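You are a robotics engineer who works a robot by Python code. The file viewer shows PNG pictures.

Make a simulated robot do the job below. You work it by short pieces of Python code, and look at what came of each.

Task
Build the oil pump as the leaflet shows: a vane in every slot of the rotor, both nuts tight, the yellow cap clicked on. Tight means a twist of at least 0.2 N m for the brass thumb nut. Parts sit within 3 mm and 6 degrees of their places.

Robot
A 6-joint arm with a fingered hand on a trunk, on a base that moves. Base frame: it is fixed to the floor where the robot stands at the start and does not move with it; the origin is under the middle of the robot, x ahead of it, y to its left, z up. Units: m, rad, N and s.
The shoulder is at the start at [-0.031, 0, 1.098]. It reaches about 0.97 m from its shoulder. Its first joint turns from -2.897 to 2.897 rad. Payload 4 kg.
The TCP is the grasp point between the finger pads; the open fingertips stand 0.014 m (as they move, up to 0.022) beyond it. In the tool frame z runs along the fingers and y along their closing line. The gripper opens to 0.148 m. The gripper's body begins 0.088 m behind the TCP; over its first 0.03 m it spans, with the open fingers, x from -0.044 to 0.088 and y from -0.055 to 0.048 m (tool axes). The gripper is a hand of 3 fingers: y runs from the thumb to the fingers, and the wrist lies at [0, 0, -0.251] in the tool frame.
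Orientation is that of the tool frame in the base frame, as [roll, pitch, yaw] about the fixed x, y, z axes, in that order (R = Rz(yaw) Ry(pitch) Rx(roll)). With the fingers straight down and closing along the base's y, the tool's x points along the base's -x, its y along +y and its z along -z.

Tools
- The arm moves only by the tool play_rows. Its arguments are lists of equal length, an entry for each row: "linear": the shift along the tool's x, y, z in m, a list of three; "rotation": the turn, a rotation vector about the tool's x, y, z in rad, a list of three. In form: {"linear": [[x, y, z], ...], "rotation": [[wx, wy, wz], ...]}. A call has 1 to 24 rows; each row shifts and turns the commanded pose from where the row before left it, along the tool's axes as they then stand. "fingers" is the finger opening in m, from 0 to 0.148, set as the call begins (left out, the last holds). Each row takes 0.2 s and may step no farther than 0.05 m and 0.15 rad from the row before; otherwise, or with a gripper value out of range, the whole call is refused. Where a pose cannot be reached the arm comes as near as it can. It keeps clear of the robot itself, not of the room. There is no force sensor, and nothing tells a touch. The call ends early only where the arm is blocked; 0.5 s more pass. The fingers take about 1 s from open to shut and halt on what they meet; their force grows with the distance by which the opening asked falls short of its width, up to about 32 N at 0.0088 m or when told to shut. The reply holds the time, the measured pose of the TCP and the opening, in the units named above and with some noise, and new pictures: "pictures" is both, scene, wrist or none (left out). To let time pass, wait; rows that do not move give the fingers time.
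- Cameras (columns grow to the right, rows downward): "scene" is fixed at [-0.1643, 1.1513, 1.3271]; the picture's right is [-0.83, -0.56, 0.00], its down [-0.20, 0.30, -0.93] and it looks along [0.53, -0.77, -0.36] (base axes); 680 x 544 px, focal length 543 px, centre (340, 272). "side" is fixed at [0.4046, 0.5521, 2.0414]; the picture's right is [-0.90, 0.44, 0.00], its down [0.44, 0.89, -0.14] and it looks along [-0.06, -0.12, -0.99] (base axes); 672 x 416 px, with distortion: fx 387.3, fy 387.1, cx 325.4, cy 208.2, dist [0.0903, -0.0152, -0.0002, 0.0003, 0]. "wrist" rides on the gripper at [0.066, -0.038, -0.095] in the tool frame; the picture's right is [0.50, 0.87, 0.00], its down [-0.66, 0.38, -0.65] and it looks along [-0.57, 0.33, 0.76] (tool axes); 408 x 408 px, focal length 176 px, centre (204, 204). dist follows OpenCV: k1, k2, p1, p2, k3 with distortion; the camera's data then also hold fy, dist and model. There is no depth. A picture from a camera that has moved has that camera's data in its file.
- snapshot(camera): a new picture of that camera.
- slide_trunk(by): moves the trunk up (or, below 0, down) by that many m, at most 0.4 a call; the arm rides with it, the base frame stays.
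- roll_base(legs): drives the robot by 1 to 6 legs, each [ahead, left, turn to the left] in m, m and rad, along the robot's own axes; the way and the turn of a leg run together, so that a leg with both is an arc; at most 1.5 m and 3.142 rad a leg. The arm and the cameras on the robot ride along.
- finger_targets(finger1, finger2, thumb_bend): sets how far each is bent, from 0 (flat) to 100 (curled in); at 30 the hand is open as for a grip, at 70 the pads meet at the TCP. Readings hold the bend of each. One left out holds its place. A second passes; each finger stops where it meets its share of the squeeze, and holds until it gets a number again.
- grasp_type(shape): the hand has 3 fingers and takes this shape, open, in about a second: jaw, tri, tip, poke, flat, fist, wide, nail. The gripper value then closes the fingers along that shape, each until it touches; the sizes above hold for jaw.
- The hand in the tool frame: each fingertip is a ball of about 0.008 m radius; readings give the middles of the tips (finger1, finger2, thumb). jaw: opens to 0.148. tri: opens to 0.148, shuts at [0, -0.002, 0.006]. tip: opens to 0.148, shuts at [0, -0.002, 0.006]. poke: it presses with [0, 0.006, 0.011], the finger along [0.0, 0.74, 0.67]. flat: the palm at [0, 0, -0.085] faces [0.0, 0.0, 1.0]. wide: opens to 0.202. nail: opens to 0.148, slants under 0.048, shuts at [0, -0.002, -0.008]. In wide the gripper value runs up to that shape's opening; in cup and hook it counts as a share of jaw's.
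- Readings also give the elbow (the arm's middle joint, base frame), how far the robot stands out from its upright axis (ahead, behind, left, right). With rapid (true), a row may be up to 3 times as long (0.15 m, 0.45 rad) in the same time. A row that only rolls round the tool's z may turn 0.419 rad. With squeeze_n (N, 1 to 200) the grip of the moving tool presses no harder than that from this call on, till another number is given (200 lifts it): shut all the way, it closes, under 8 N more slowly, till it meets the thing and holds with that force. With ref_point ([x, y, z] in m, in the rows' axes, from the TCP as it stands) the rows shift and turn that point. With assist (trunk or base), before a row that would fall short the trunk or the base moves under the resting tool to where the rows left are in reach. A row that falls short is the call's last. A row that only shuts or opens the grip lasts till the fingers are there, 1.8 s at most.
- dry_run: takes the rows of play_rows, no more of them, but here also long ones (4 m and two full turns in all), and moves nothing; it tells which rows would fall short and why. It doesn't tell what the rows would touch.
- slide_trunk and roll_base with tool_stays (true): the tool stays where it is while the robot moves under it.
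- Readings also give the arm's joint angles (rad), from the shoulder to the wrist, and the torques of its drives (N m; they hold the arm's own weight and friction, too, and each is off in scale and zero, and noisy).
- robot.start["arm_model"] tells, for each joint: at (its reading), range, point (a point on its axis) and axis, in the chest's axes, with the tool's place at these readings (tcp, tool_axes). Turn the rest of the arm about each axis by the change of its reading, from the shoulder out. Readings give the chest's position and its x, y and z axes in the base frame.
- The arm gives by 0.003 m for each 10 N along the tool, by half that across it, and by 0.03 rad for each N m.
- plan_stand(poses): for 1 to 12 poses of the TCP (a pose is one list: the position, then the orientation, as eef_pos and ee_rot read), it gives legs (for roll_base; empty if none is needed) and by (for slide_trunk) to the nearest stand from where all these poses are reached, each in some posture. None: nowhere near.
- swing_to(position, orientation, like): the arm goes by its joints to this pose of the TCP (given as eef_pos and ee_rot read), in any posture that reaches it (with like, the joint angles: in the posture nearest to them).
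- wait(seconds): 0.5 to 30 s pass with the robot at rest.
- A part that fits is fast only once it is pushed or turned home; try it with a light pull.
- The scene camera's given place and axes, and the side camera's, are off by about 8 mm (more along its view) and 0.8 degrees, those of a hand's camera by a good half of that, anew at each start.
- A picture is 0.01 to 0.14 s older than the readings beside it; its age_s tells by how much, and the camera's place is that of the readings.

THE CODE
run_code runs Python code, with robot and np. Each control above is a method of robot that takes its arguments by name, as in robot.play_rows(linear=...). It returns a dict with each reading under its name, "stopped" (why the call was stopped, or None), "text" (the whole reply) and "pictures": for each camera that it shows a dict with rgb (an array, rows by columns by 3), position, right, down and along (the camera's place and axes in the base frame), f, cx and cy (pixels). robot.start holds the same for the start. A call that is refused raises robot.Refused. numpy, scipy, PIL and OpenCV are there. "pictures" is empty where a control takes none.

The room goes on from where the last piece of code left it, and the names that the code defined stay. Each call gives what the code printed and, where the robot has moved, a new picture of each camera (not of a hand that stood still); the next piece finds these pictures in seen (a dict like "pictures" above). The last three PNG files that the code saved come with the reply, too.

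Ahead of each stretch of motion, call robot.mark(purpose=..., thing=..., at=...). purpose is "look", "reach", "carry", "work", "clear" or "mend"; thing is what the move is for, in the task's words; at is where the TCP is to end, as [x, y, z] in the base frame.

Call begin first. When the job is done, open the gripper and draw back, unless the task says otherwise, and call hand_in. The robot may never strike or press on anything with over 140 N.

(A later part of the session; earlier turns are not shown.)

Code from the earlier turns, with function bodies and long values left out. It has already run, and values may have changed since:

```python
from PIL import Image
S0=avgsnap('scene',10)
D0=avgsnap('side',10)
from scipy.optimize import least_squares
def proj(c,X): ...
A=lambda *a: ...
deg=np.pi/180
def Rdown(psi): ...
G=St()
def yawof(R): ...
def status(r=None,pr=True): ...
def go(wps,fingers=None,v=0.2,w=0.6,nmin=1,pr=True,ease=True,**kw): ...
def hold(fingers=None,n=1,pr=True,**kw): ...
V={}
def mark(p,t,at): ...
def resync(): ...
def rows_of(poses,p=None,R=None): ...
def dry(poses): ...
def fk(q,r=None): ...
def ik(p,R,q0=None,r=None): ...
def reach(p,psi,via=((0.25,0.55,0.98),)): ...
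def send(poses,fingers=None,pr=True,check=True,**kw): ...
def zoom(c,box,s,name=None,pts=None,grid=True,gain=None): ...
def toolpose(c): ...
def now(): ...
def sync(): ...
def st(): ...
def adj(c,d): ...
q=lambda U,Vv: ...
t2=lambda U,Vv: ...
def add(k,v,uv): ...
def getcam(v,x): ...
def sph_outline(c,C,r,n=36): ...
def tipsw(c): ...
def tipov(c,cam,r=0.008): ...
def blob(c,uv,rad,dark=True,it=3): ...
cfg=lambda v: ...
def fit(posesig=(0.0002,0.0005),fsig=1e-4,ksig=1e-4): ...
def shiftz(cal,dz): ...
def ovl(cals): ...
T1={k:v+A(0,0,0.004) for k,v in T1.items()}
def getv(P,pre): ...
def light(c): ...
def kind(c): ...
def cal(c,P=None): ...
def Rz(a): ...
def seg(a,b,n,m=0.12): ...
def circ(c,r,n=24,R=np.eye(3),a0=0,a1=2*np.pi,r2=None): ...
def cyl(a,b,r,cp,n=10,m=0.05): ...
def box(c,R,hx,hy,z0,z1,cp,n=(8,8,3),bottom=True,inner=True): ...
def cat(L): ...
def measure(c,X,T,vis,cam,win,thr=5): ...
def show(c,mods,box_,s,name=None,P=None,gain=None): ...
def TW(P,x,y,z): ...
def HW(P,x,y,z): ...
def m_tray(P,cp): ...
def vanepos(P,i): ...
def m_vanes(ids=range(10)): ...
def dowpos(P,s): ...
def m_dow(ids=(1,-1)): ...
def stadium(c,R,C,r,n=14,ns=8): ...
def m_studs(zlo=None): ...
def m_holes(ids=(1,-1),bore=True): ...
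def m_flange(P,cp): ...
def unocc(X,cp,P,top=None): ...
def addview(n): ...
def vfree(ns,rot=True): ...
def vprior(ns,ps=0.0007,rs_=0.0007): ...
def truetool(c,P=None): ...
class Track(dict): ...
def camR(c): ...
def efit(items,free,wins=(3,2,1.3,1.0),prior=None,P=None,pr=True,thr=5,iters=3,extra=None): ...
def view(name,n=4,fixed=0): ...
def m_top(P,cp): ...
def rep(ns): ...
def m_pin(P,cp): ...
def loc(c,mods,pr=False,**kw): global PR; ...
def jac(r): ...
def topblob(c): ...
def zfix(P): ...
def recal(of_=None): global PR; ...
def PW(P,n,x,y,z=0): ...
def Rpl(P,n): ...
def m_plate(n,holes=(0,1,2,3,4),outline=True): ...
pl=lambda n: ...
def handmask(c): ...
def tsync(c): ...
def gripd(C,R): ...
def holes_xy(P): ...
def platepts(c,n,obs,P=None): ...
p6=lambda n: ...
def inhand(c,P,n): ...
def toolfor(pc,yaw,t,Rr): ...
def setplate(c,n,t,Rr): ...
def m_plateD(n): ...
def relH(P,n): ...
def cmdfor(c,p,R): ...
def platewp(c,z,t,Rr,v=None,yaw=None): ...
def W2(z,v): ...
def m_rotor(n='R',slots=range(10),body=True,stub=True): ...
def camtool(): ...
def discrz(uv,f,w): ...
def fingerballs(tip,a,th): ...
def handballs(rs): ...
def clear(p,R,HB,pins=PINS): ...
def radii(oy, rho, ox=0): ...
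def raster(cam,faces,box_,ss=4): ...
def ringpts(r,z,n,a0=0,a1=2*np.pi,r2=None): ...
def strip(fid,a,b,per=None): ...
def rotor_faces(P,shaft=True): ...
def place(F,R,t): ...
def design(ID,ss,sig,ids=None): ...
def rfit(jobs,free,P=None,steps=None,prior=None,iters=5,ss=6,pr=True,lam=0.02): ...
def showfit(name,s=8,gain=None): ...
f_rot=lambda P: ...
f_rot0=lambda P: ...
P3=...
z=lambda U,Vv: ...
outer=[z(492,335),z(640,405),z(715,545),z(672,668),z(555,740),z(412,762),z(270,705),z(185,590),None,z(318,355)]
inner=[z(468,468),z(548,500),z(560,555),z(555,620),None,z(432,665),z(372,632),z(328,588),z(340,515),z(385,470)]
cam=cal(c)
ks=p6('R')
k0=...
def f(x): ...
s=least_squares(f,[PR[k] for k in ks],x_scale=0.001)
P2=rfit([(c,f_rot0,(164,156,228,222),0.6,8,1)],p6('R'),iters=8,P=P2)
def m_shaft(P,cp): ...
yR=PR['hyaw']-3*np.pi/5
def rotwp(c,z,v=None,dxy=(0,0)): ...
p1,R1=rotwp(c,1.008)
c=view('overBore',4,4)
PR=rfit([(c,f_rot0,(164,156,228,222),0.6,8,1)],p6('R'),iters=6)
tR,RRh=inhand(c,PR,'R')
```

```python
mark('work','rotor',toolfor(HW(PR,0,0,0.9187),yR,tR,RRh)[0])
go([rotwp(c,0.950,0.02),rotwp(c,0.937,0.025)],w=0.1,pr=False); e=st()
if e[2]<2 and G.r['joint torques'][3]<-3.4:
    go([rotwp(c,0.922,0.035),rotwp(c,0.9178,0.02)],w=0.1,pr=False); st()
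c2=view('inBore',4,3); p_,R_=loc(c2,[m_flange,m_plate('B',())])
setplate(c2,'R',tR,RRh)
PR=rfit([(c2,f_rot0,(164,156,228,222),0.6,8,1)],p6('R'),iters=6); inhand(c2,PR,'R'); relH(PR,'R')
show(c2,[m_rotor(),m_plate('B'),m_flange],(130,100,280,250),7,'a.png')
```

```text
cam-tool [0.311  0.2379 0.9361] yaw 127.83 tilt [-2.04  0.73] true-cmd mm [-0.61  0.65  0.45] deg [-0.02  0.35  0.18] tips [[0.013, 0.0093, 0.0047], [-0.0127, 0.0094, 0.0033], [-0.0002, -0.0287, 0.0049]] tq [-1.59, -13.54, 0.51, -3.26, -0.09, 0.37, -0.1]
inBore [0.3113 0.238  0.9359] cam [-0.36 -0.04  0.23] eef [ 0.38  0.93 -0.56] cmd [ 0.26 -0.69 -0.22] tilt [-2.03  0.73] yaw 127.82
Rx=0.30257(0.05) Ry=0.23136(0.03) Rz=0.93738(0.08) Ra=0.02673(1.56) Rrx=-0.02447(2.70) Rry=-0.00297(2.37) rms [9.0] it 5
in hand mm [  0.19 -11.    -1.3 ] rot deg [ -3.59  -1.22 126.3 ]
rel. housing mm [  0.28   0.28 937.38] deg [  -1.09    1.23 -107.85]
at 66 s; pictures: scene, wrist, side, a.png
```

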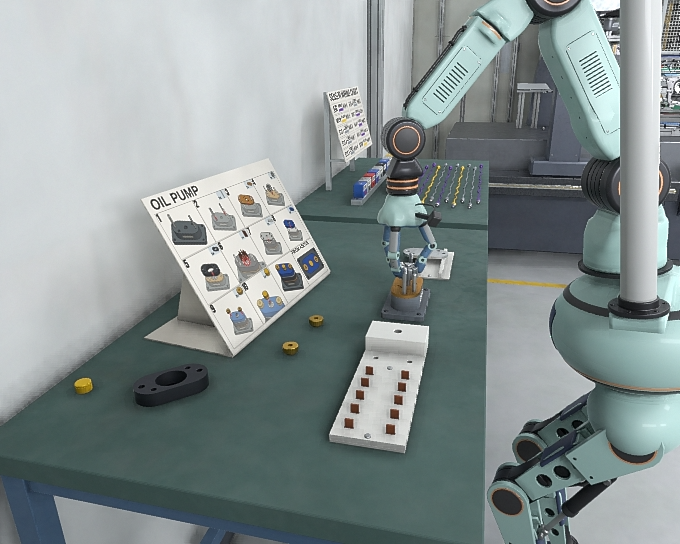

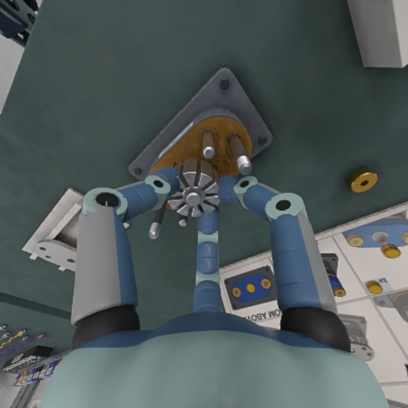

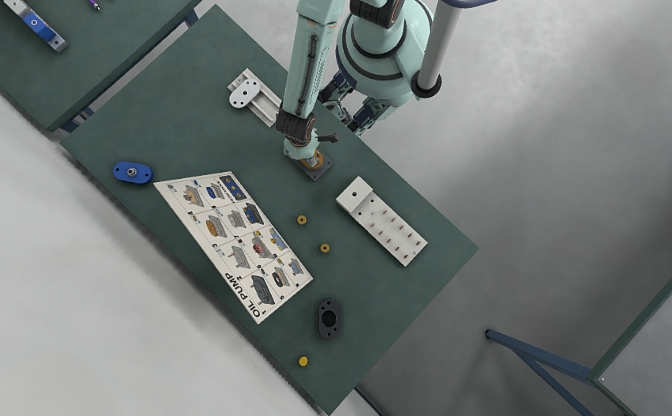

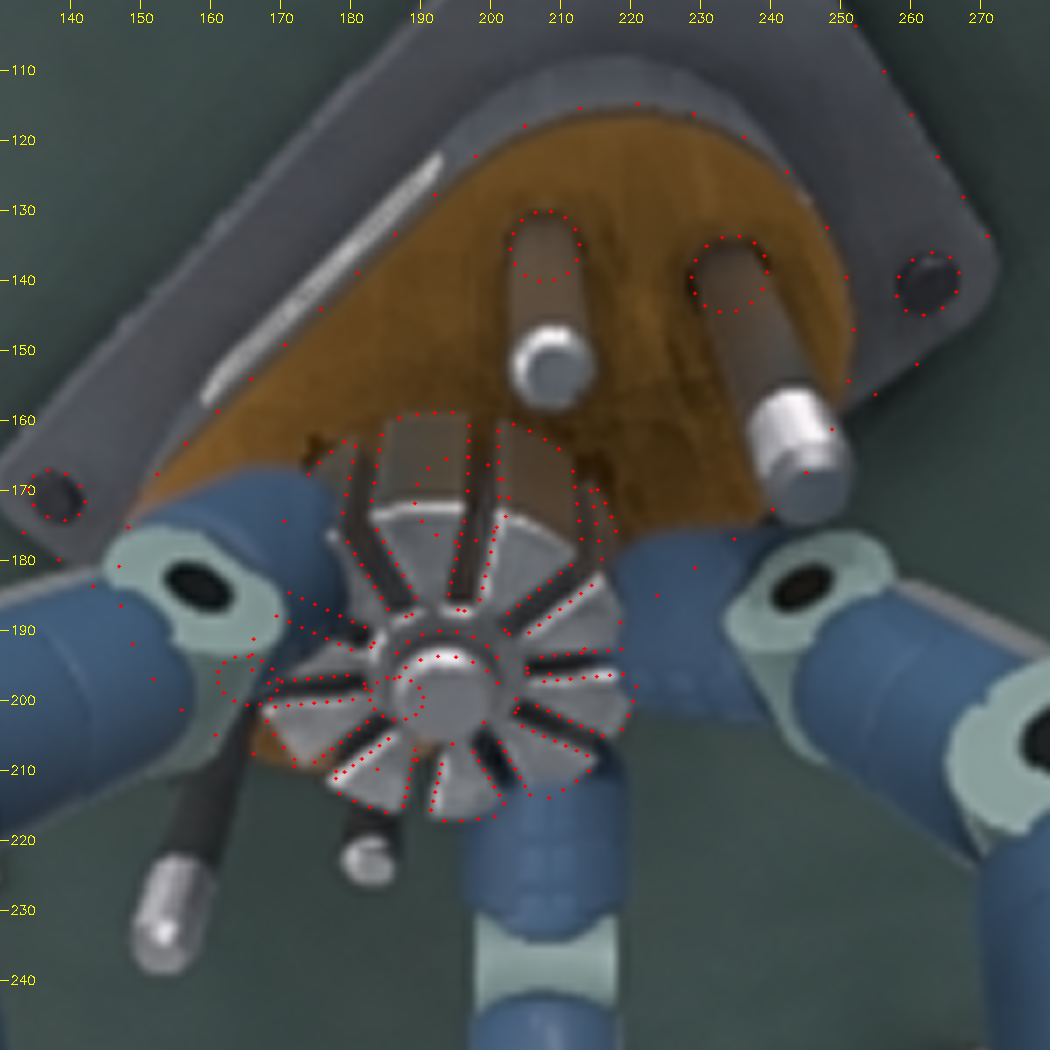

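```python
print(G.r['opening'],G.r['bend'])
go([(G.p+A(0.0003,0.0002,-0.015),None,0.035),(G.p+A(0.0003,0.0002,-0.0195),None,0.02)],pr=False); st()
c2=view('inBore2',3,0); p_,R_=loc(c2,[m_flange,m_plate('B',())])
PR['Rz']=0.9187;PR['Rrx']=PR['Rry']=0
zoom(c2,(130,110,280,260),7,'a.png')
```

```text
0.034 [67.0, 67.0, 57.0]
  cam-tool [0.3116 0.2377 0.9177] yaw 127.77 tilt [-1.93  0.74] true-cmd mm [-0.25  0.2   1.58] deg [-0.01  0.24  0.12] tips [[0.013, 0.0093, 0.0047], [-0.0127, 0.0094, 0.0033], [0.0004, -0.0302, 0.0049]] tq [-1.25, -12.05, 0.49, -3.4, 0.03, 0.0, -0.18]
inBore2 [0.3114 0.2381 0.9175] cam [ 0.24 -0.37  0.24] eef [-0.2   0.15 -0.48] cmd [ 0.48 -0.57 -1.34] tilt [-1.93  0.75] yaw 127.77
at 67 s; pictures: scene, wrist, side, a.png
```

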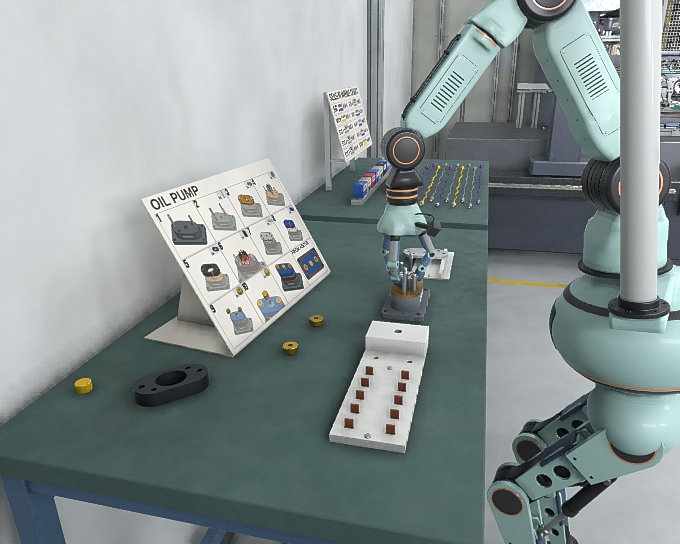

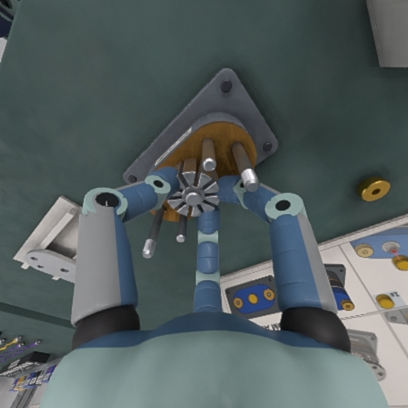

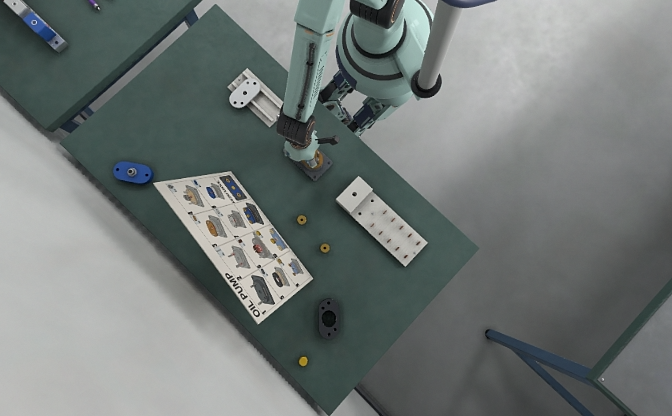

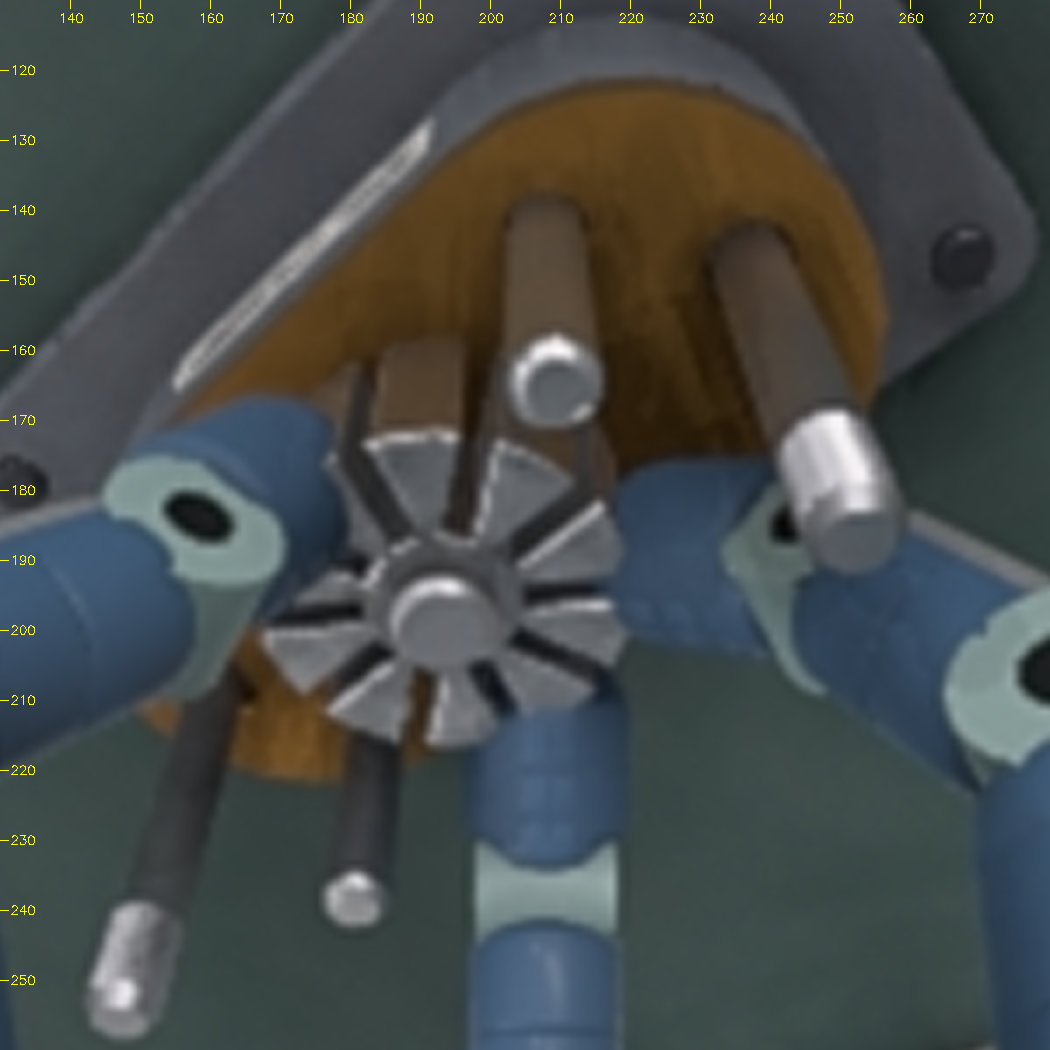

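```python
mark('clear','rotor',G.p+A(0,0,0.07))
go([(G.p+A(0,0,0.001),None)],fingers=0.07,nmin=4,pr=False)
go([((G.p[0],G.p[1],0.98),Rdown(yawof(G.R)))],v=0.12); st()
c=view('afterR',4,4); loc(c,[m_flange,m_plate('B',())])
PR.update(Rx=PR['hx'],Ry=PR['hy'],Rz=0.9187,Rrx=0,Rry=0)
PR=rfit([(c,f_rot0,tuple(np.r_[proj(cal(c),PW(PR,'R',0,0))[0]-(25,30),proj(cal(c),PW(PR,'R',0,0))[0]+(25,20)].astype(int)),0.6,8,1)],['Rx','Ry','Rz','Ra'],iters=5); relH(PR,'R')
showfit('a.png',8)
e=T1['ring_h1']-T1['ring_h2'];m=(T1['ring_h1']+T1['ring_h2'])/2
PR.update(Cx=m[0],Cy=m[1],Cz=0.8725,Ca=np.arctan2(e[1],e[0]),CC=0.027,CR=0.029,Ct=0.022,Cr0=0.025,Cr0b=0.0215,Cr1=0.0044,Cr2=0.004)
PR=efit([(c_,m_plate('C')) for c_ in (S0,D0,V['tray1'],V['tray2'])],'Cx Cy Cz Ca Ct Cr0 Cr0b CC CR'.split(),wins=(3,2,1.2,1),thr=3)
o=[show(S0,[m_plate('C')],(125,355,220,415),7),show(D0,[m_plate('C')],(305,290,355,350),7)]
Image.fromarray(np.hstack(o)).save('b.png')
```

```text
t=70.7 pos=[0.3096 0.2389 0.9813] yaw=127.71 meas-cmd(mm)=[-2.28  1.42  1.3 ] rot(deg)=[-0.08  0.2   0.05] open=0.07 j=[-0.646, 0.166, 0.0, 2.054, -0.129, 0.806, 0.072] stop=None
  cam-tool [0.3106 0.2376 0.9806] yaw 127.73 tilt [-0.13 -0.21] true-cmd mm [-1.25  0.13  0.65] deg [-0.21  0.13  0.07] tips [[0.0379, 0.021, 0.0066], [-0.0366, 0.0229, 0.0062], [-0.0002, -0.0431, 0.0062]] tq [-1.42, -11.02, 0.64, -5.03, -0.11, -0.17, -0.13]
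afterR [0.3111 0.2381 0.9808] cam [-0.44 -0.51 -0.17] eef [-1.46  0.78  0.48] cmd [ 0.82 -0.64 -0.82] tilt [-0.13 -0.21] yaw 127.73
Rx=0.30285(0.05) Ry=0.23124(0.04) Rz=0.91878(0.12) Ra=0.02236(1.61) rms [10.6] it 4
rel. housing mm [  0.07   0.06 918.78] deg [  -0.    -0.  -108.1]
Cx=0.46508(0.10) Cy=0.70111(0.07) Cz=0.87252(0.08) Ca=1.12179(2.69) Ct=0.02196(0.20) Cr0=0.02341(0.13) Cr0b=0.02059(0.16) CC=0.02658(0.28) CR=0.02917(0.25)
rms [(136, 0.23), (123, 0.34), (131, 0.32), (131, 0.3)]
at 71 s; pictures: scene, wrist, side, a.png, b.png
```

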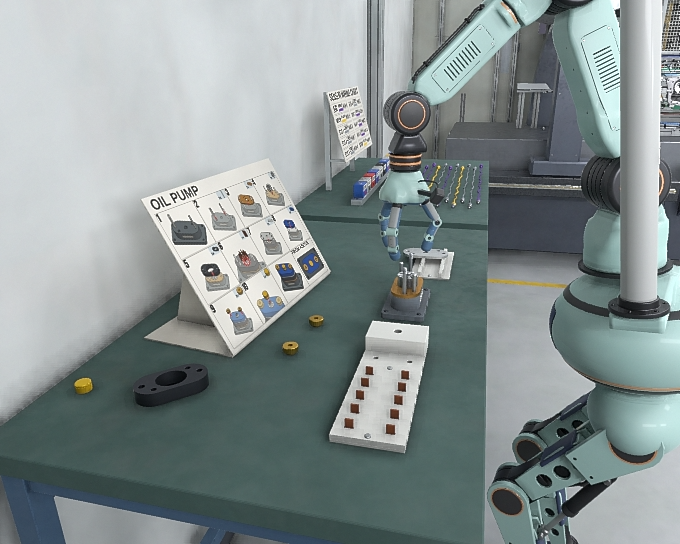

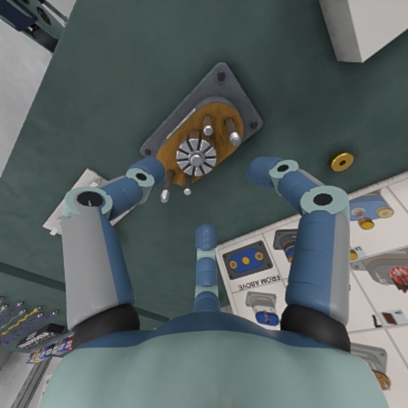

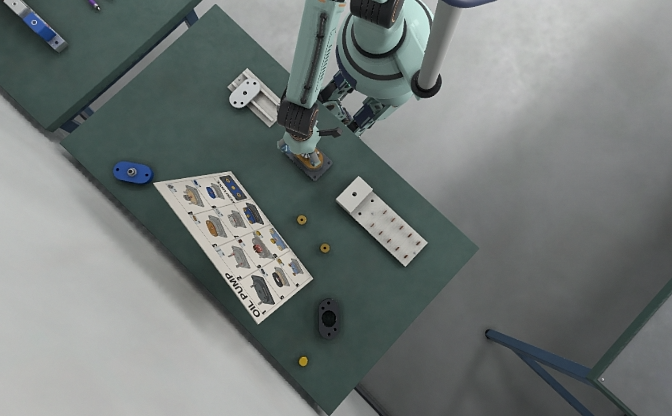

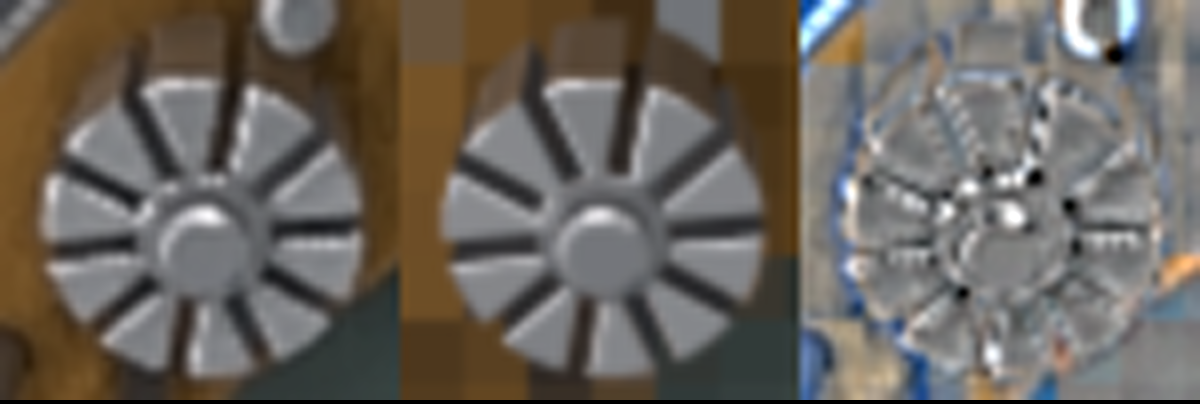

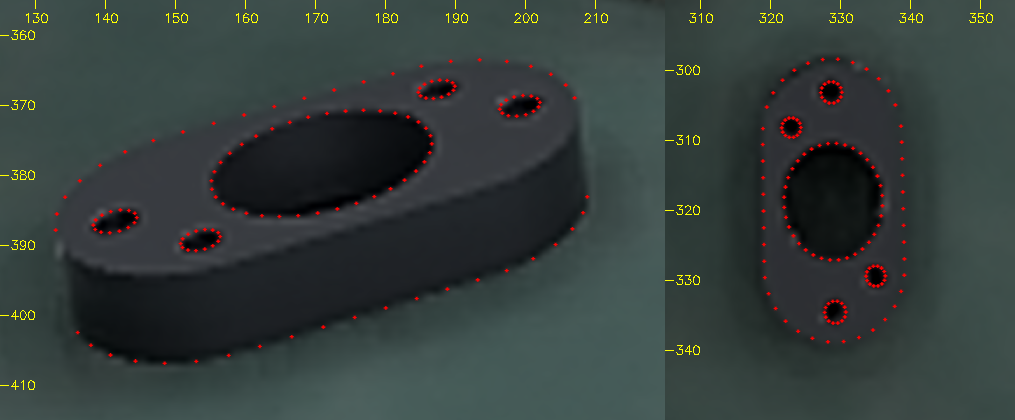

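```python
tu=A(np.cos(PR['tyaw']-np.pi/2),np.sin(PR['tyaw']-np.pi/2),0); tv=A(-tu[1],tu[0],0)
def baseT(r=None):
    x,y,h=(r or G.r)['robot x, y, heading']; return A(x,y,0),h
def emu(b,h,p,R):
    b0,h0=baseT(); M=Rz(h0-h); return b0+M@(np.array(p)-b), M@R
def test(b,h,seq):
    ps=[emu(b,h,p,Rdown(y*deg)) for p,y in seq]; q=np.array(G.r['joint angles']); qs=[]
    for p,R in ps: q,e=ik(p,R,q); qs.append(q.round(2).tolist()+[round(e,3)])
    return dry(ps)['text'].split('\n')[0],qs
vp=lambda i,z:vanepos(PR,i)+A(0,0,z)
for u,v,h in[(0.06,0.25,20),(0.06,0.25,35),(0.07,0.20,30)]:
    b=tu*u+tv*v;print(u,v,h,b)
    for seq in([((0.35,0.5,0.98),100),((PR['Cx'],PR['Cy'],0.95),64),((PR['Cx'],PR['Cy'],0.868),64),((0.38,0.5,1.0),90),(HW(PR,0,0,1.0),109),(HW(PR,0,0,0.92),109)],
               [(HW(PR,0,0,0.98),109),(vp(1,0.96),109),(vp(1,0.88),109),(vp(9,0.88),109),(vp(9,0.97),109),(HW(PR,0,0,0.98),109),((0.39,-0.04,0.96),20),((0.39,-0.04,0.87),20)]):
        t_,qs=test(b,h*deg,seq);print('  ',t_);print('    ',qs[2],qs[3],qs[-1])
```

```text
0.06 0.25 20 [-0.0263  0.2558  0.    ]
   every row is in reach
     [-0.38, 1.01, 0.0, 0.81, -0.06, 1.18, 1.2, np.float64(0.0)] [-0.19, 0.31, 0.0, 1.72, -0.04, 0.96, 0.56, np.float64(0.0)] [0.4, 0.15, 0.0, 2.29, 0.11, 0.56, -0.48, np.float64(0.0)]
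   every row is in reach
     [-0.43, 0.3, 0.0, 2.22, -0.14, 0.48, 0.57, np.float64(0.0)] [-0.71, 0.45, 0.0, 1.97, -0.18, 0.61, 0.86, np.float64(0.0)] [0.93, 0.62, 0.0, 1.71, 0.19, 0.73, 0.51, np.float64(0.0)]
0.06 0.25 35 [-0.0263  0.2558  0.    ]
   every row is in reach
     [-0.12, 1.01, 0.0, 0.78, -0.02, 1.19, 1.19, np.float64(0.0)] [0.07, 0.3, 0.0, 1.72, 0.01, 0.96, 0.53, np.float64(0.0)] [0.65, 0.16, 0.0, 2.31, 0.18, 0.56, -0.52, np.float64(0.0)]
   every row is in reach
     [-0.19, 0.29, 0.0, 2.21, -0.06, 0.48, 0.51, np.float64(0.0)] [-0.46, 0.44, 0.0, 1.95, -0.12, 0.62, 0.82, np.float64(0.0)] [1.18, 0.64, 0.0, 1.74, 0.22, 0.72, 0.49, np.float64(0.0)]
0.07 0.2 30 [-0.0003  0.2119  0.    ]
   every row is in reach
     [-0.28, 1.07, 0.0, 0.67, -0.04, 1.25, 1.27, np.float64(0.0)] [-0.13, 0.31, 0.0, 1.71, -0.02, 0.97, 0.66, np.float64(0.0)] [0.44, 0.1, 0.0, 2.38, 0.13, 0.52, -0.36, np.float64(0.0)]
   every row is in reach
     [-0.39, 0.33, 0.0, 2.16, -0.12, 0.51, 0.68, np.float64(0.0)] [-0.63, 0.5, 0.0, 1.86, -0.15, 0.67, 0.93, np.float64(0.0)] [1.05, 0.54, 0.0, 1.9, 0.23, 0.63, 0.51, np.float64(0.0)]
at 71 s; pictures: scene, wrist, side
```

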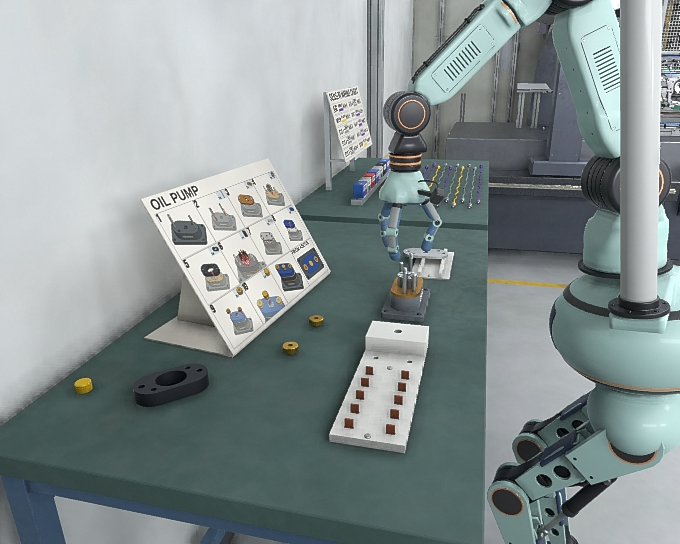

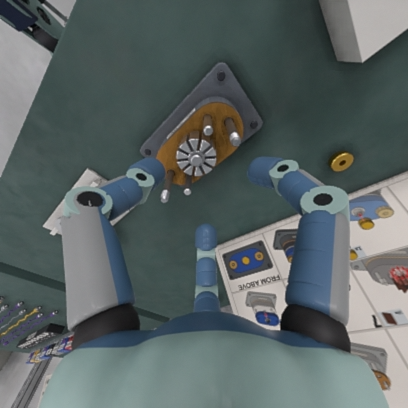

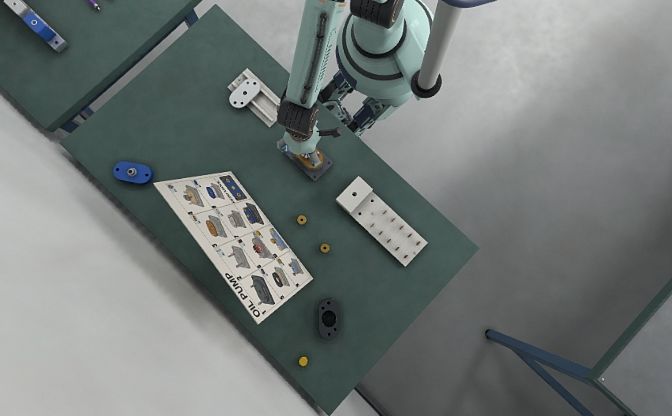

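```python
def leg(b,h):
    b0,h0=baseT();th=h-h0;d=(Rz(-h0)@(b-b0))[:2]
    M=np.eye(2) if abs(th)<1e-4 else np.array([[np.sin(th),-(1-np.cos(th))],[1-np.cos(th),np.sin(th)]])/th
    return [*np.linalg.solve(M,d).tolist(),float(th)]
L=leg(tu*0.045+tv*0.25,20*deg); print(L)
mark('reach','cam ring',(PR['Cx'],PR['Cy'],0.87))
r=robot.roll_base(legs=[L]); G.r=r; print(r['text'])
sync(); c=view('stand1',4,3)
show(c,[m_tray,m_vanes(),m_plate('C')],(0,0,408,408),2.8,'a.png')
```

```text
[0.0024547196060757223, 0.2562660321406321, 0.3460658503988659]
clock: 73.8
eef_pos: [0.1716, 0.581, 0.9801]
ee_rot: [-3.137, 0.002, 2.571]
opening: 0.07
shape: jaw
bend: [51.0, 51.0, 51.0]
fingertips: [[0.0379, 0.021, 0.0066], [-0.0366, 0.0229, 0.0062], [-0.0002, -0.0431, 0.0062]]
joint angles: [-0.646, 0.168, 0.0, 2.054, -0.129, 0.805, 0.072]
joint torques: [-1.51, -11.54, 0.52, -4.82, -0.15, -0.2, -0.13]
elbow: [0.0363, 0.3411, 1.4429]
trunk travel left (down, up): [-0.25, 0.067]
robot x, y, heading: [-0.0402, 0.2544, 0.341]
stands out: [0.384, 0.293, 0.337, 0.26]
chest position: [-0.0988, 0.232, 1.1028]
chest axes: [[0.9309, 0.3312, -0.1541], [-0.3353, 0.9421, -0.0002], [0.1451, 0.0519, 0.9881]]
at 74 s; pictures: scene, wrist, side, a.png
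```

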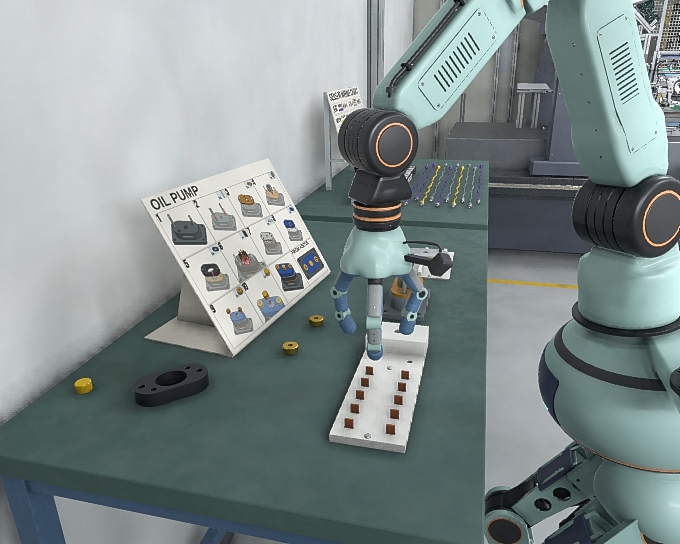

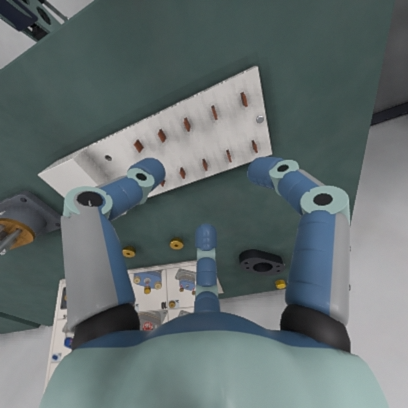

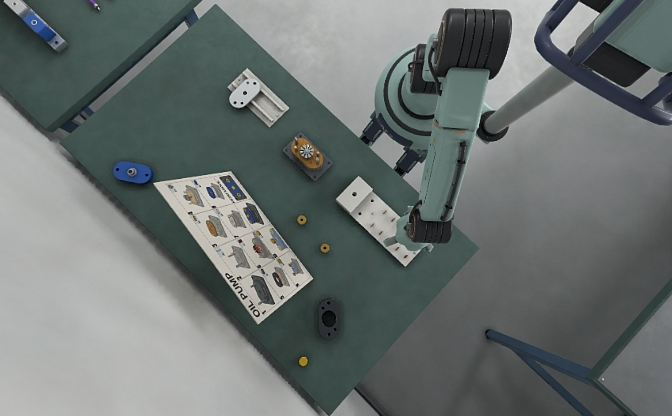

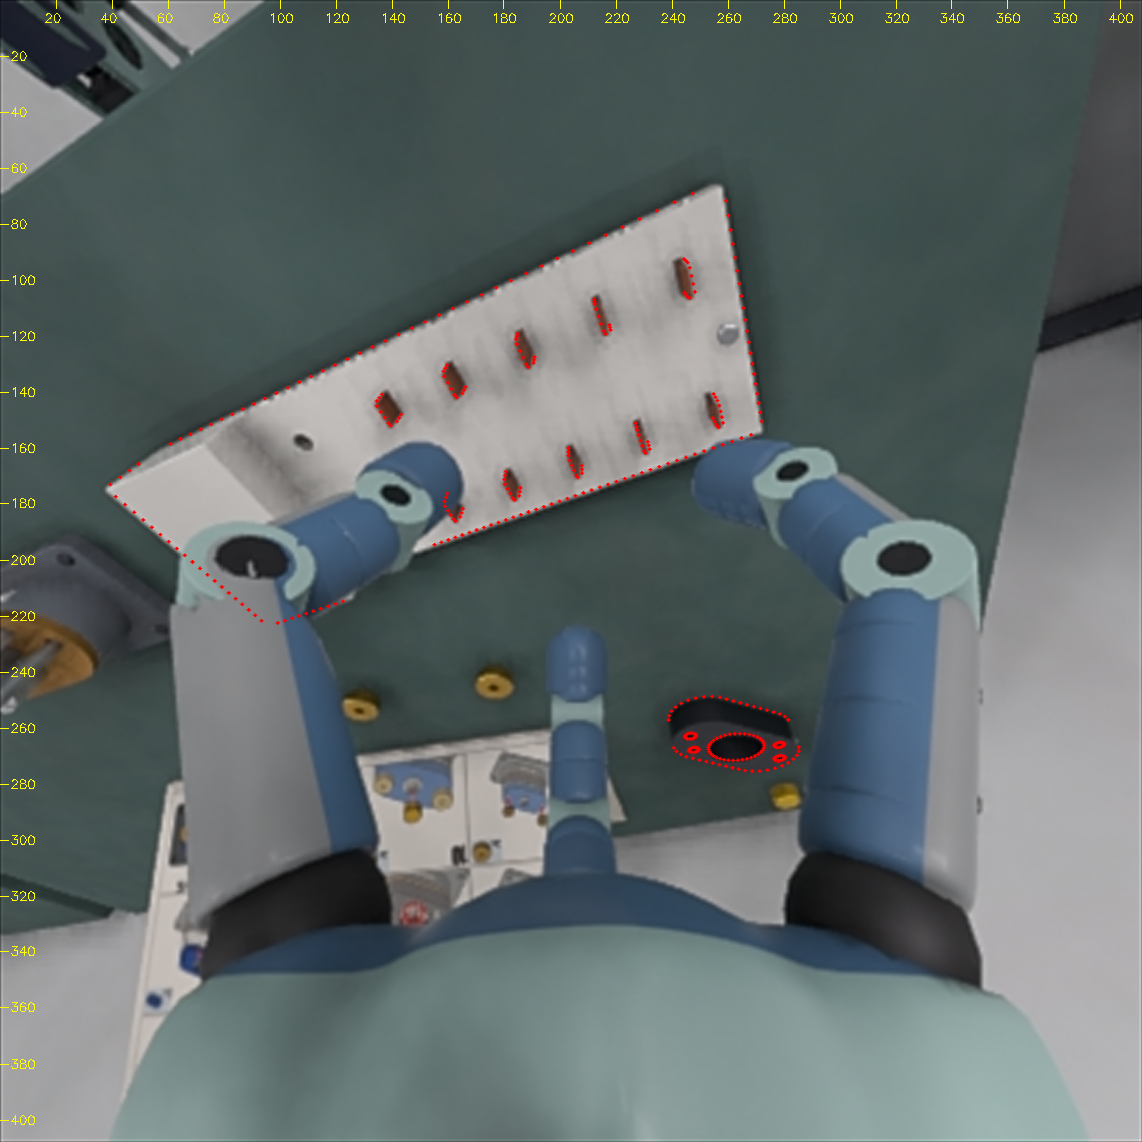

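```python
loc(c,[m_tray,m_vanes()]); tsync(c)
psiC=PR['Ca']; gC=PW(PR,'C',0,-0.001)
go([((0.33,0.68,0.975),100*deg),((gC[0]-0.01,gC[1],0.94),psiC+3*deg),((gC[0],gC[1],0.912),psiC,0.1)],fingers=0.116,w=0.7); st()
c=view('aboveC',4,3)
P2=efit([(c,m_plate('C')),(S0,m_plate('C')),(D0,m_plate('C'))],'Cx Cy Cz Ca Cr0 Cr0b Cr1 Cr2 CC CR'.split()+vfree(['aboveC']),prior=vprior(['aboveC'],0.0005,0.0005),wins=(3,2,1.2,1),thr=3)
PR=P2; rep(['aboveC'])
show(c,[m_plate('C')],(90,70,330,260),5,'a.png',gain=(0,150))
```

```text
stand1 [0.1715 0.5812 0.9806] cam [ 0.57 -0.59  0.68] eef [ 0.09 -0.2  -0.48] cmd [ 0.57 -0.59  0.68] tilt [-0.13 -0.2 ] yaw 147.3
t=77.0 pos=[0.4663 0.7015 0.9116] yaw=64.17 meas-cmd(mm)=[ 0.32  0.82 -0.4 ] rot(deg)=[ 0.12 -0.02 -0.1 ] open=0.1143 j=[-0.374, 1.038, 0.0, 0.621, -0.056, 1.337, 1.175] stop=None
  cam-tool [0.4656 0.7008 0.9116] yaw 64.18 tilt [-0.07  0.2 ] true-cmd mm [-0.34  0.1  -0.37] deg [ 0.2   0.07 -0.1 ] tips [[0.0568, 0.033, 0.006], [-0.0577, 0.0332, 0.0062], [0.0003, -0.0667, 0.0065]] tq [-1.71, -24.09, 0.61, -6.7, -0.06, -0.22, -0.14]
Cx=0.46501(0.11) Cy=0.70094(0.09) Cz=0.87230(0.10) Ca=1.12174(1.46) Cr0=0.02358(0.08) Cr0b=0.02077(0.09) Cr1=0.00434(0.06) Cr2=0.00393(0.06) CC=0.02671(0.19) CR=0.02917(0.12)
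rms [(125, 0.21), (136, 0.17), (122, 0.31)]
aboveC [0.468  0.7011 0.9111] cam [-2.39 -0.33  0.49] eef [-1.72  0.39  0.46] cmd [-2.04 -0.43  0.86] tilt [-0.05  0.21] yaw 64.19
at 77 s; pictures: scene, wrist, side, a.png
```

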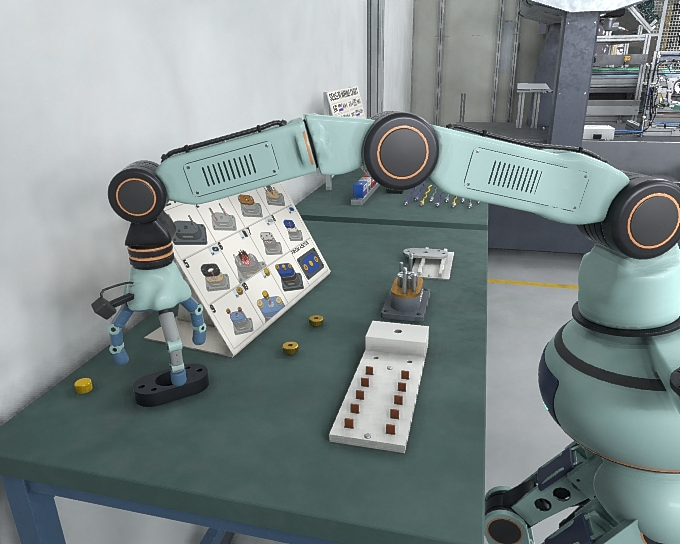

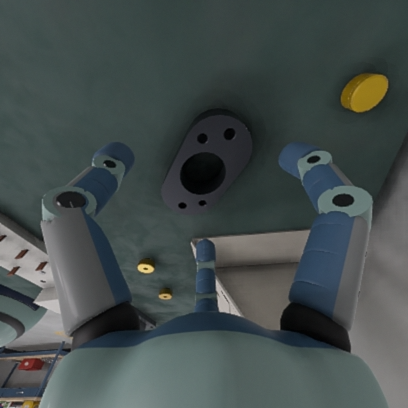

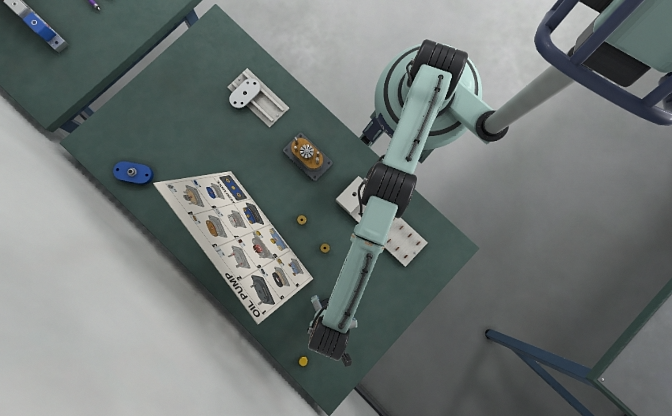

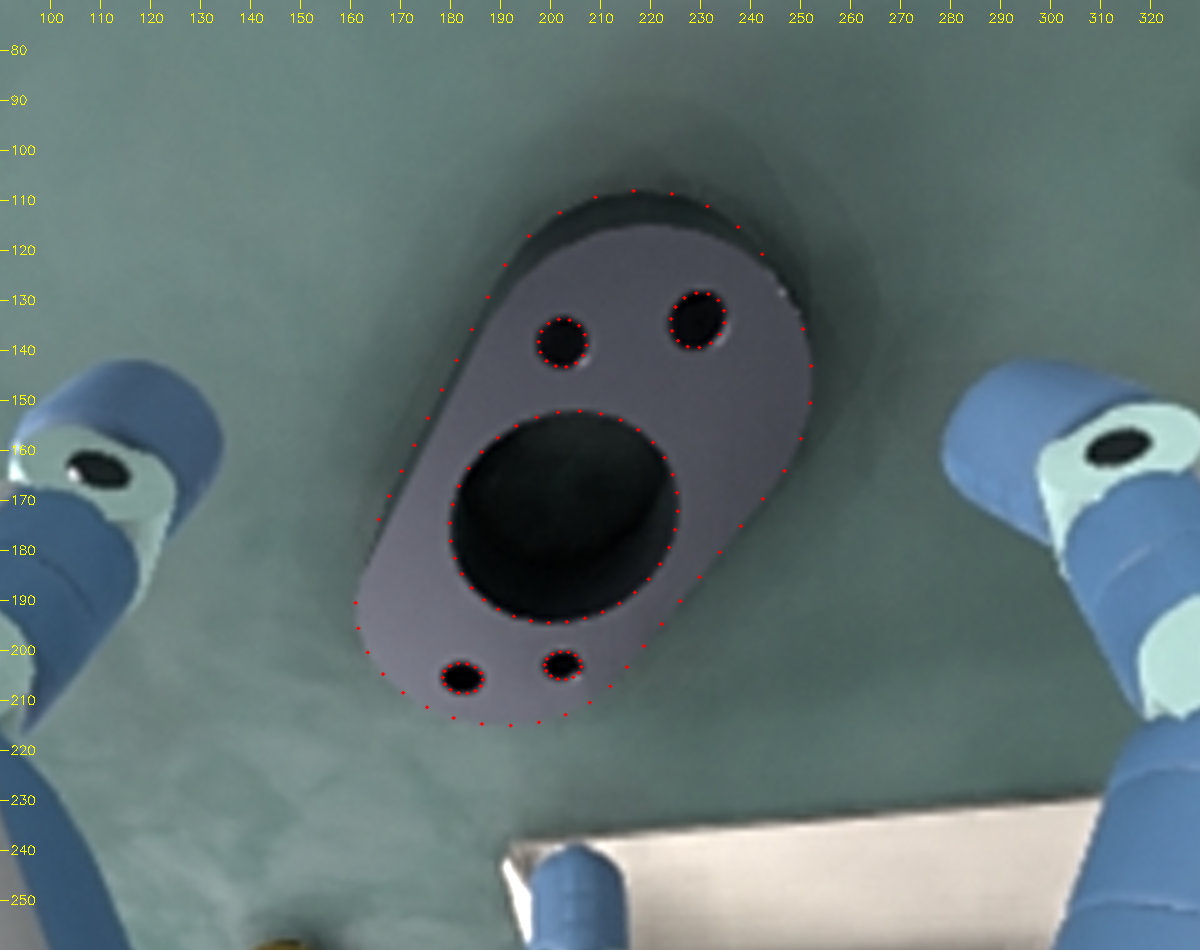

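```python
gC=PW(PR,'C',0,-0.001); gC[2]=0.8715
go([cmdfor(c,gC,Rdown(PR['Ca']))],v=0.08); st()
hold(fingers=0.0,squeeze_n=18); st(); print(G.r['bend'])
mark('carry','cam ring',HW(PR,0,0,0.918))
go([(G.p+A(0,0,0.03),None)],v=0.07); st()
c=view('liftC',4,3); 
PR['Cz']+=0.03; PR['Crx']=PR['Cry']=0; PR['Cx']-=0.002
P2=efit([(c,m_plate('C'))],p6('C'),wins=(4,2.5,1.5,1),thr=3)
tC,RC=inhand(c,P2,'C')
show(c,[m_plate('C')],(90,90,330,280),5,'a.png',gain=(0,150),P=P2)
show(c['S'],[m_plate('C')],(110,320,230,410),8,'b.png',P=P2)
```

```text
t=78.1 pos=[0.4644 0.6998 0.8705] yaw=64.29 meas-cmd(mm)=[ 0.53 -0.28 -1.86] rot(deg)=[-0.06 -0.11 -0.07] open=0.1143 j=[-0.375, 1.068, 0.0, 0.677, -0.066, 1.253, 1.182] stop=None
  cam-tool [0.4646 0.6994 0.8709] yaw 64.28 tilt [ 0.16 -0.34] true-cmd mm [ 0.78 -0.69 -1.5 ] deg [-0.13 -0.1  -0.08] tips [[0.0568, 0.033, 0.006], [-0.0577, 0.0332, 0.0062], [0.0003, -0.0667, 0.0065]] tq [-1.88, -24.01, 0.62, -6.48, -0.16, -0.2, -0.15]
t=80.4 pos=[0.4644 0.6986 0.8717] yaw=64.17 meas-cmd(mm)=[ 0.53 -1.48 -0.66] rot(deg)=[-0.03 -0.06 -0.19] open=0.0666 j=[-0.374, 1.068, 0.0, 0.677, -0.065, 1.255, 1.182] stop=None
  cam-tool [0.4641 0.6999 0.8714] yaw 64.19 tilt [ 0.09 -0.23] true-cmd mm [ 0.26 -0.22 -0.95] deg [-0.02 -0.04 -0.17] tips [[0.0252, 0.0212, 0.0032], [-0.0272, 0.0224, 0.0042], [0.0003, -0.046, 0.006]] tq [-2.68, -23.97, 0.66, -5.98, 0.1, -0.33, -0.18]
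[57.0, 56.0, 49.0]
t=81.7 pos=[0.4652 0.6991 0.9006] yaw=64.29 meas-cmd(mm)=[ 1.33 -0.98 -1.76] rot(deg)=[ 0.04 -0.16 -0.07] open=0.068 j=[-0.377, 1.033, 0.0, 0.66, -0.063, 1.304, 1.18] stop=None
  cam-tool [0.4646 0.7009 0.9013] yaw 64.34 tilt [ 0.14 -0.17] true-cmd mm [ 0.75  0.79 -1.02] deg [ 0.04 -0.09 -0.01] tips [[0.0275, 0.0176, 0.0047], [-0.0265, 0.0182, 0.0053], [0.0, -0.0498, 0.0062]] tq [-2.48, -27.72, 0.65, -8.84, 0.11, -0.15, -0.2]
Cx=0.46144(0.56) Cy=0.70294(0.40) Cz=0.90323(0.67) Ca=1.13337(18.86) Crx=0.03309(17.43) Cry=-0.00957(35.57)
rms [(12, 0.68)]
in hand mm [ 0.49 -3.75 -1.9 ] rot deg [ 0.52  2.04 -0.59]
at 82 s; pictures: scene, wrist, side, a.png, b.png
```

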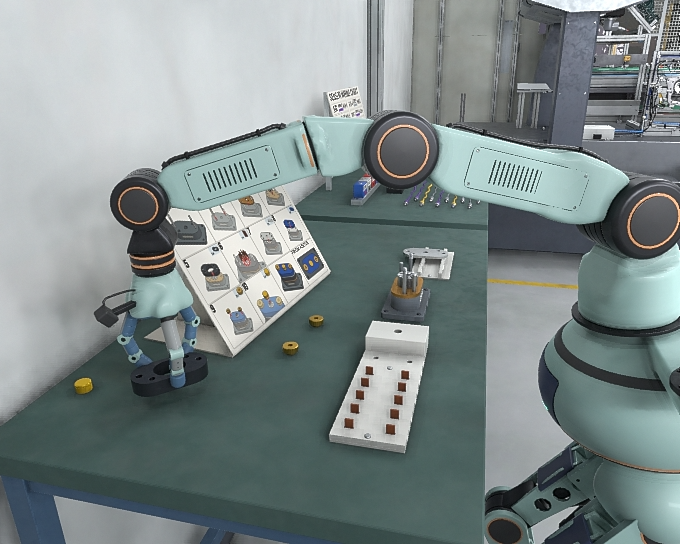

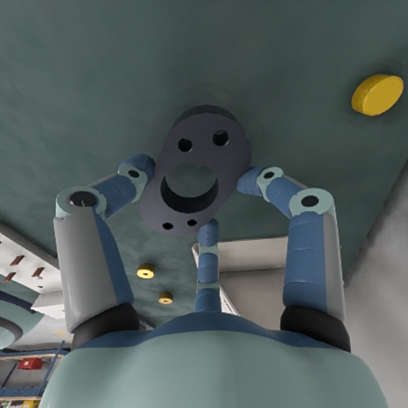

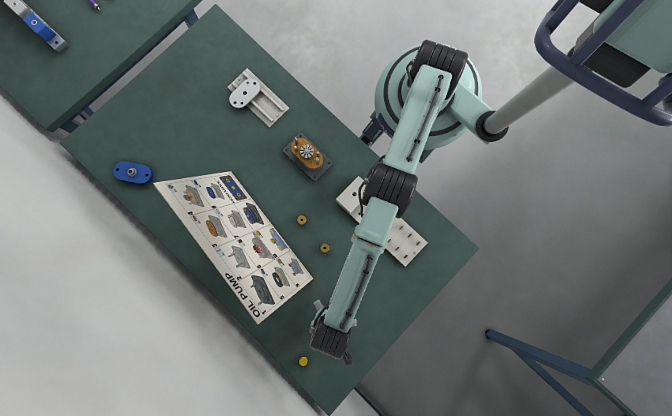

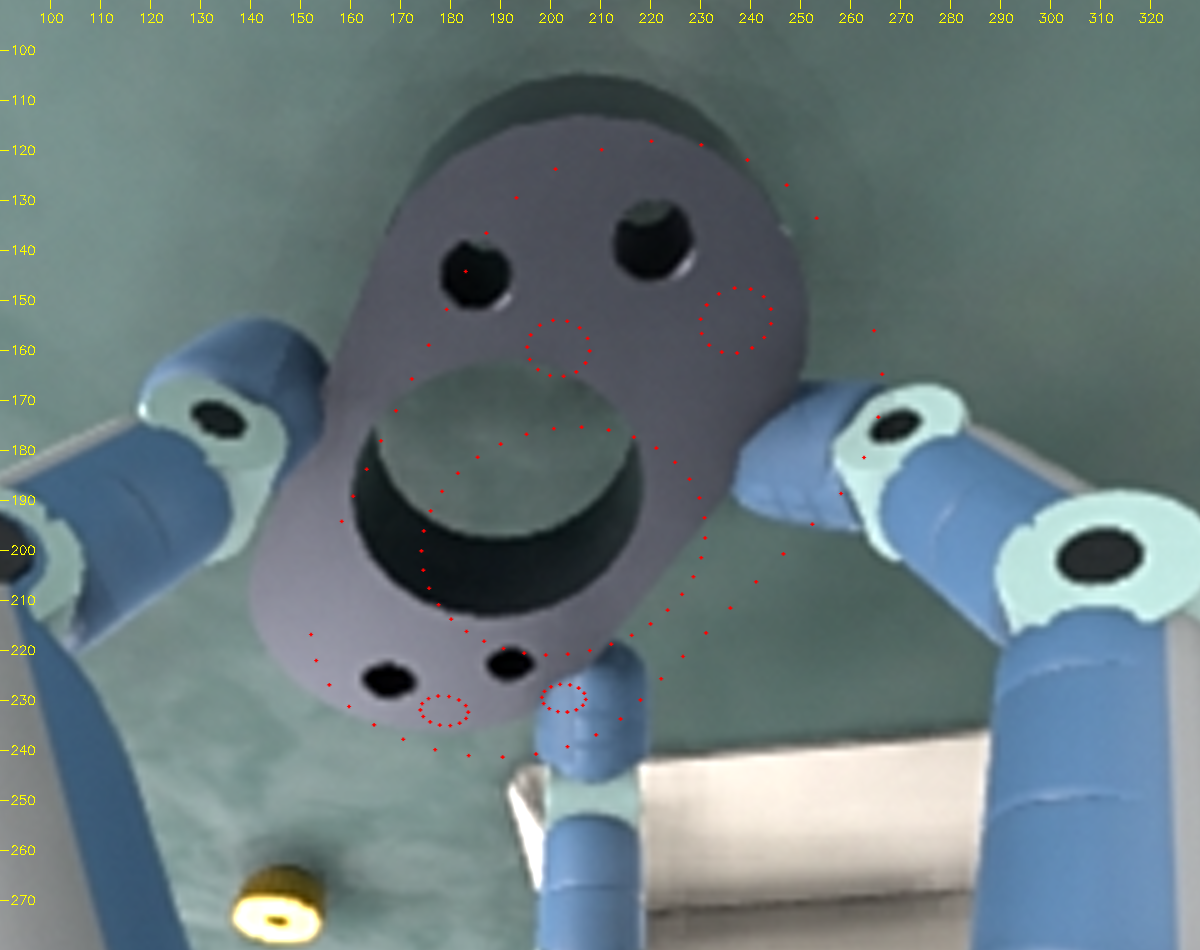

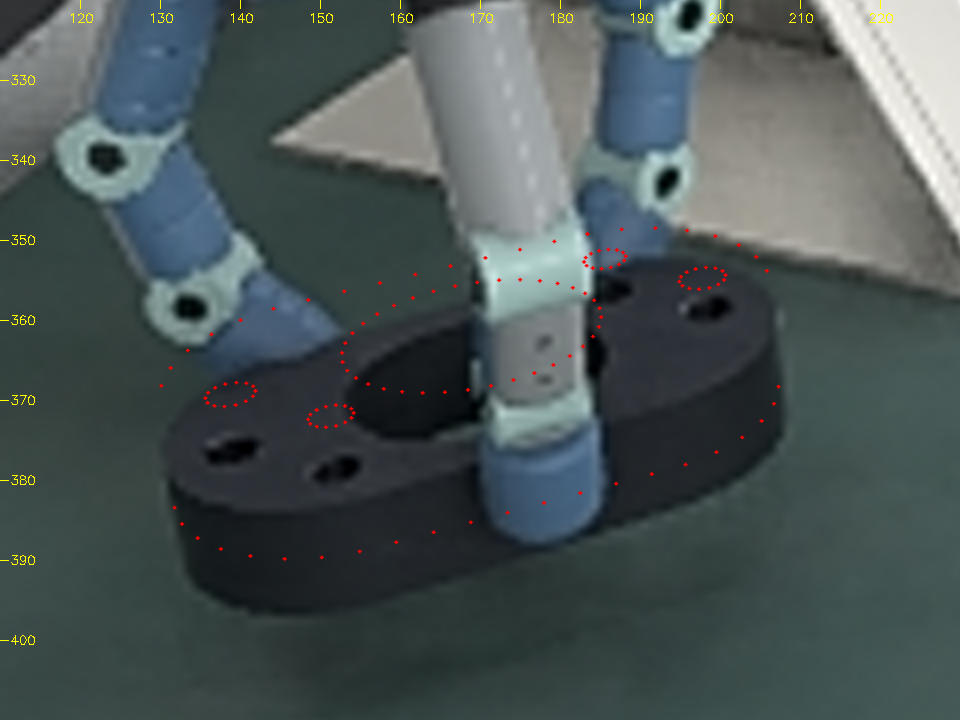

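```python
z=lambda U,Vv:A(90+U/5,90+Vv/5)
P2=platepts(c,'C',{1:z(653,240),2:z(389,681),3:z(476,274),4:z(511,664)})
P2=efit([(c,m_plate('C'))],p6('C'),wins=(3,2,1.5,1),thr=3,P=P2)
tC,RC=inhand(c,P2,'C')
show(c,[m_plate('C')],(110,90,290,250),6,'a.png',gain=(0,150),P=P2)
show(c['S'],[m_plate('C')],(110,320,230,410),8,'b.png',P=P2)
```

```text
Cx=0.45112(0.05) Cy=0.70964(0.09) Cz=0.90071(0.15) Ca=1.15133(1.52) Crx=-0.00722(2.86) Cry=-0.01568(5.65)
rms [(109, 0.34)]
in hand mm [  2.06 -15.96   0.57] rot deg [-0.79  0.1  -1.62]
at 82 s; pictures: a.png, b.png
```

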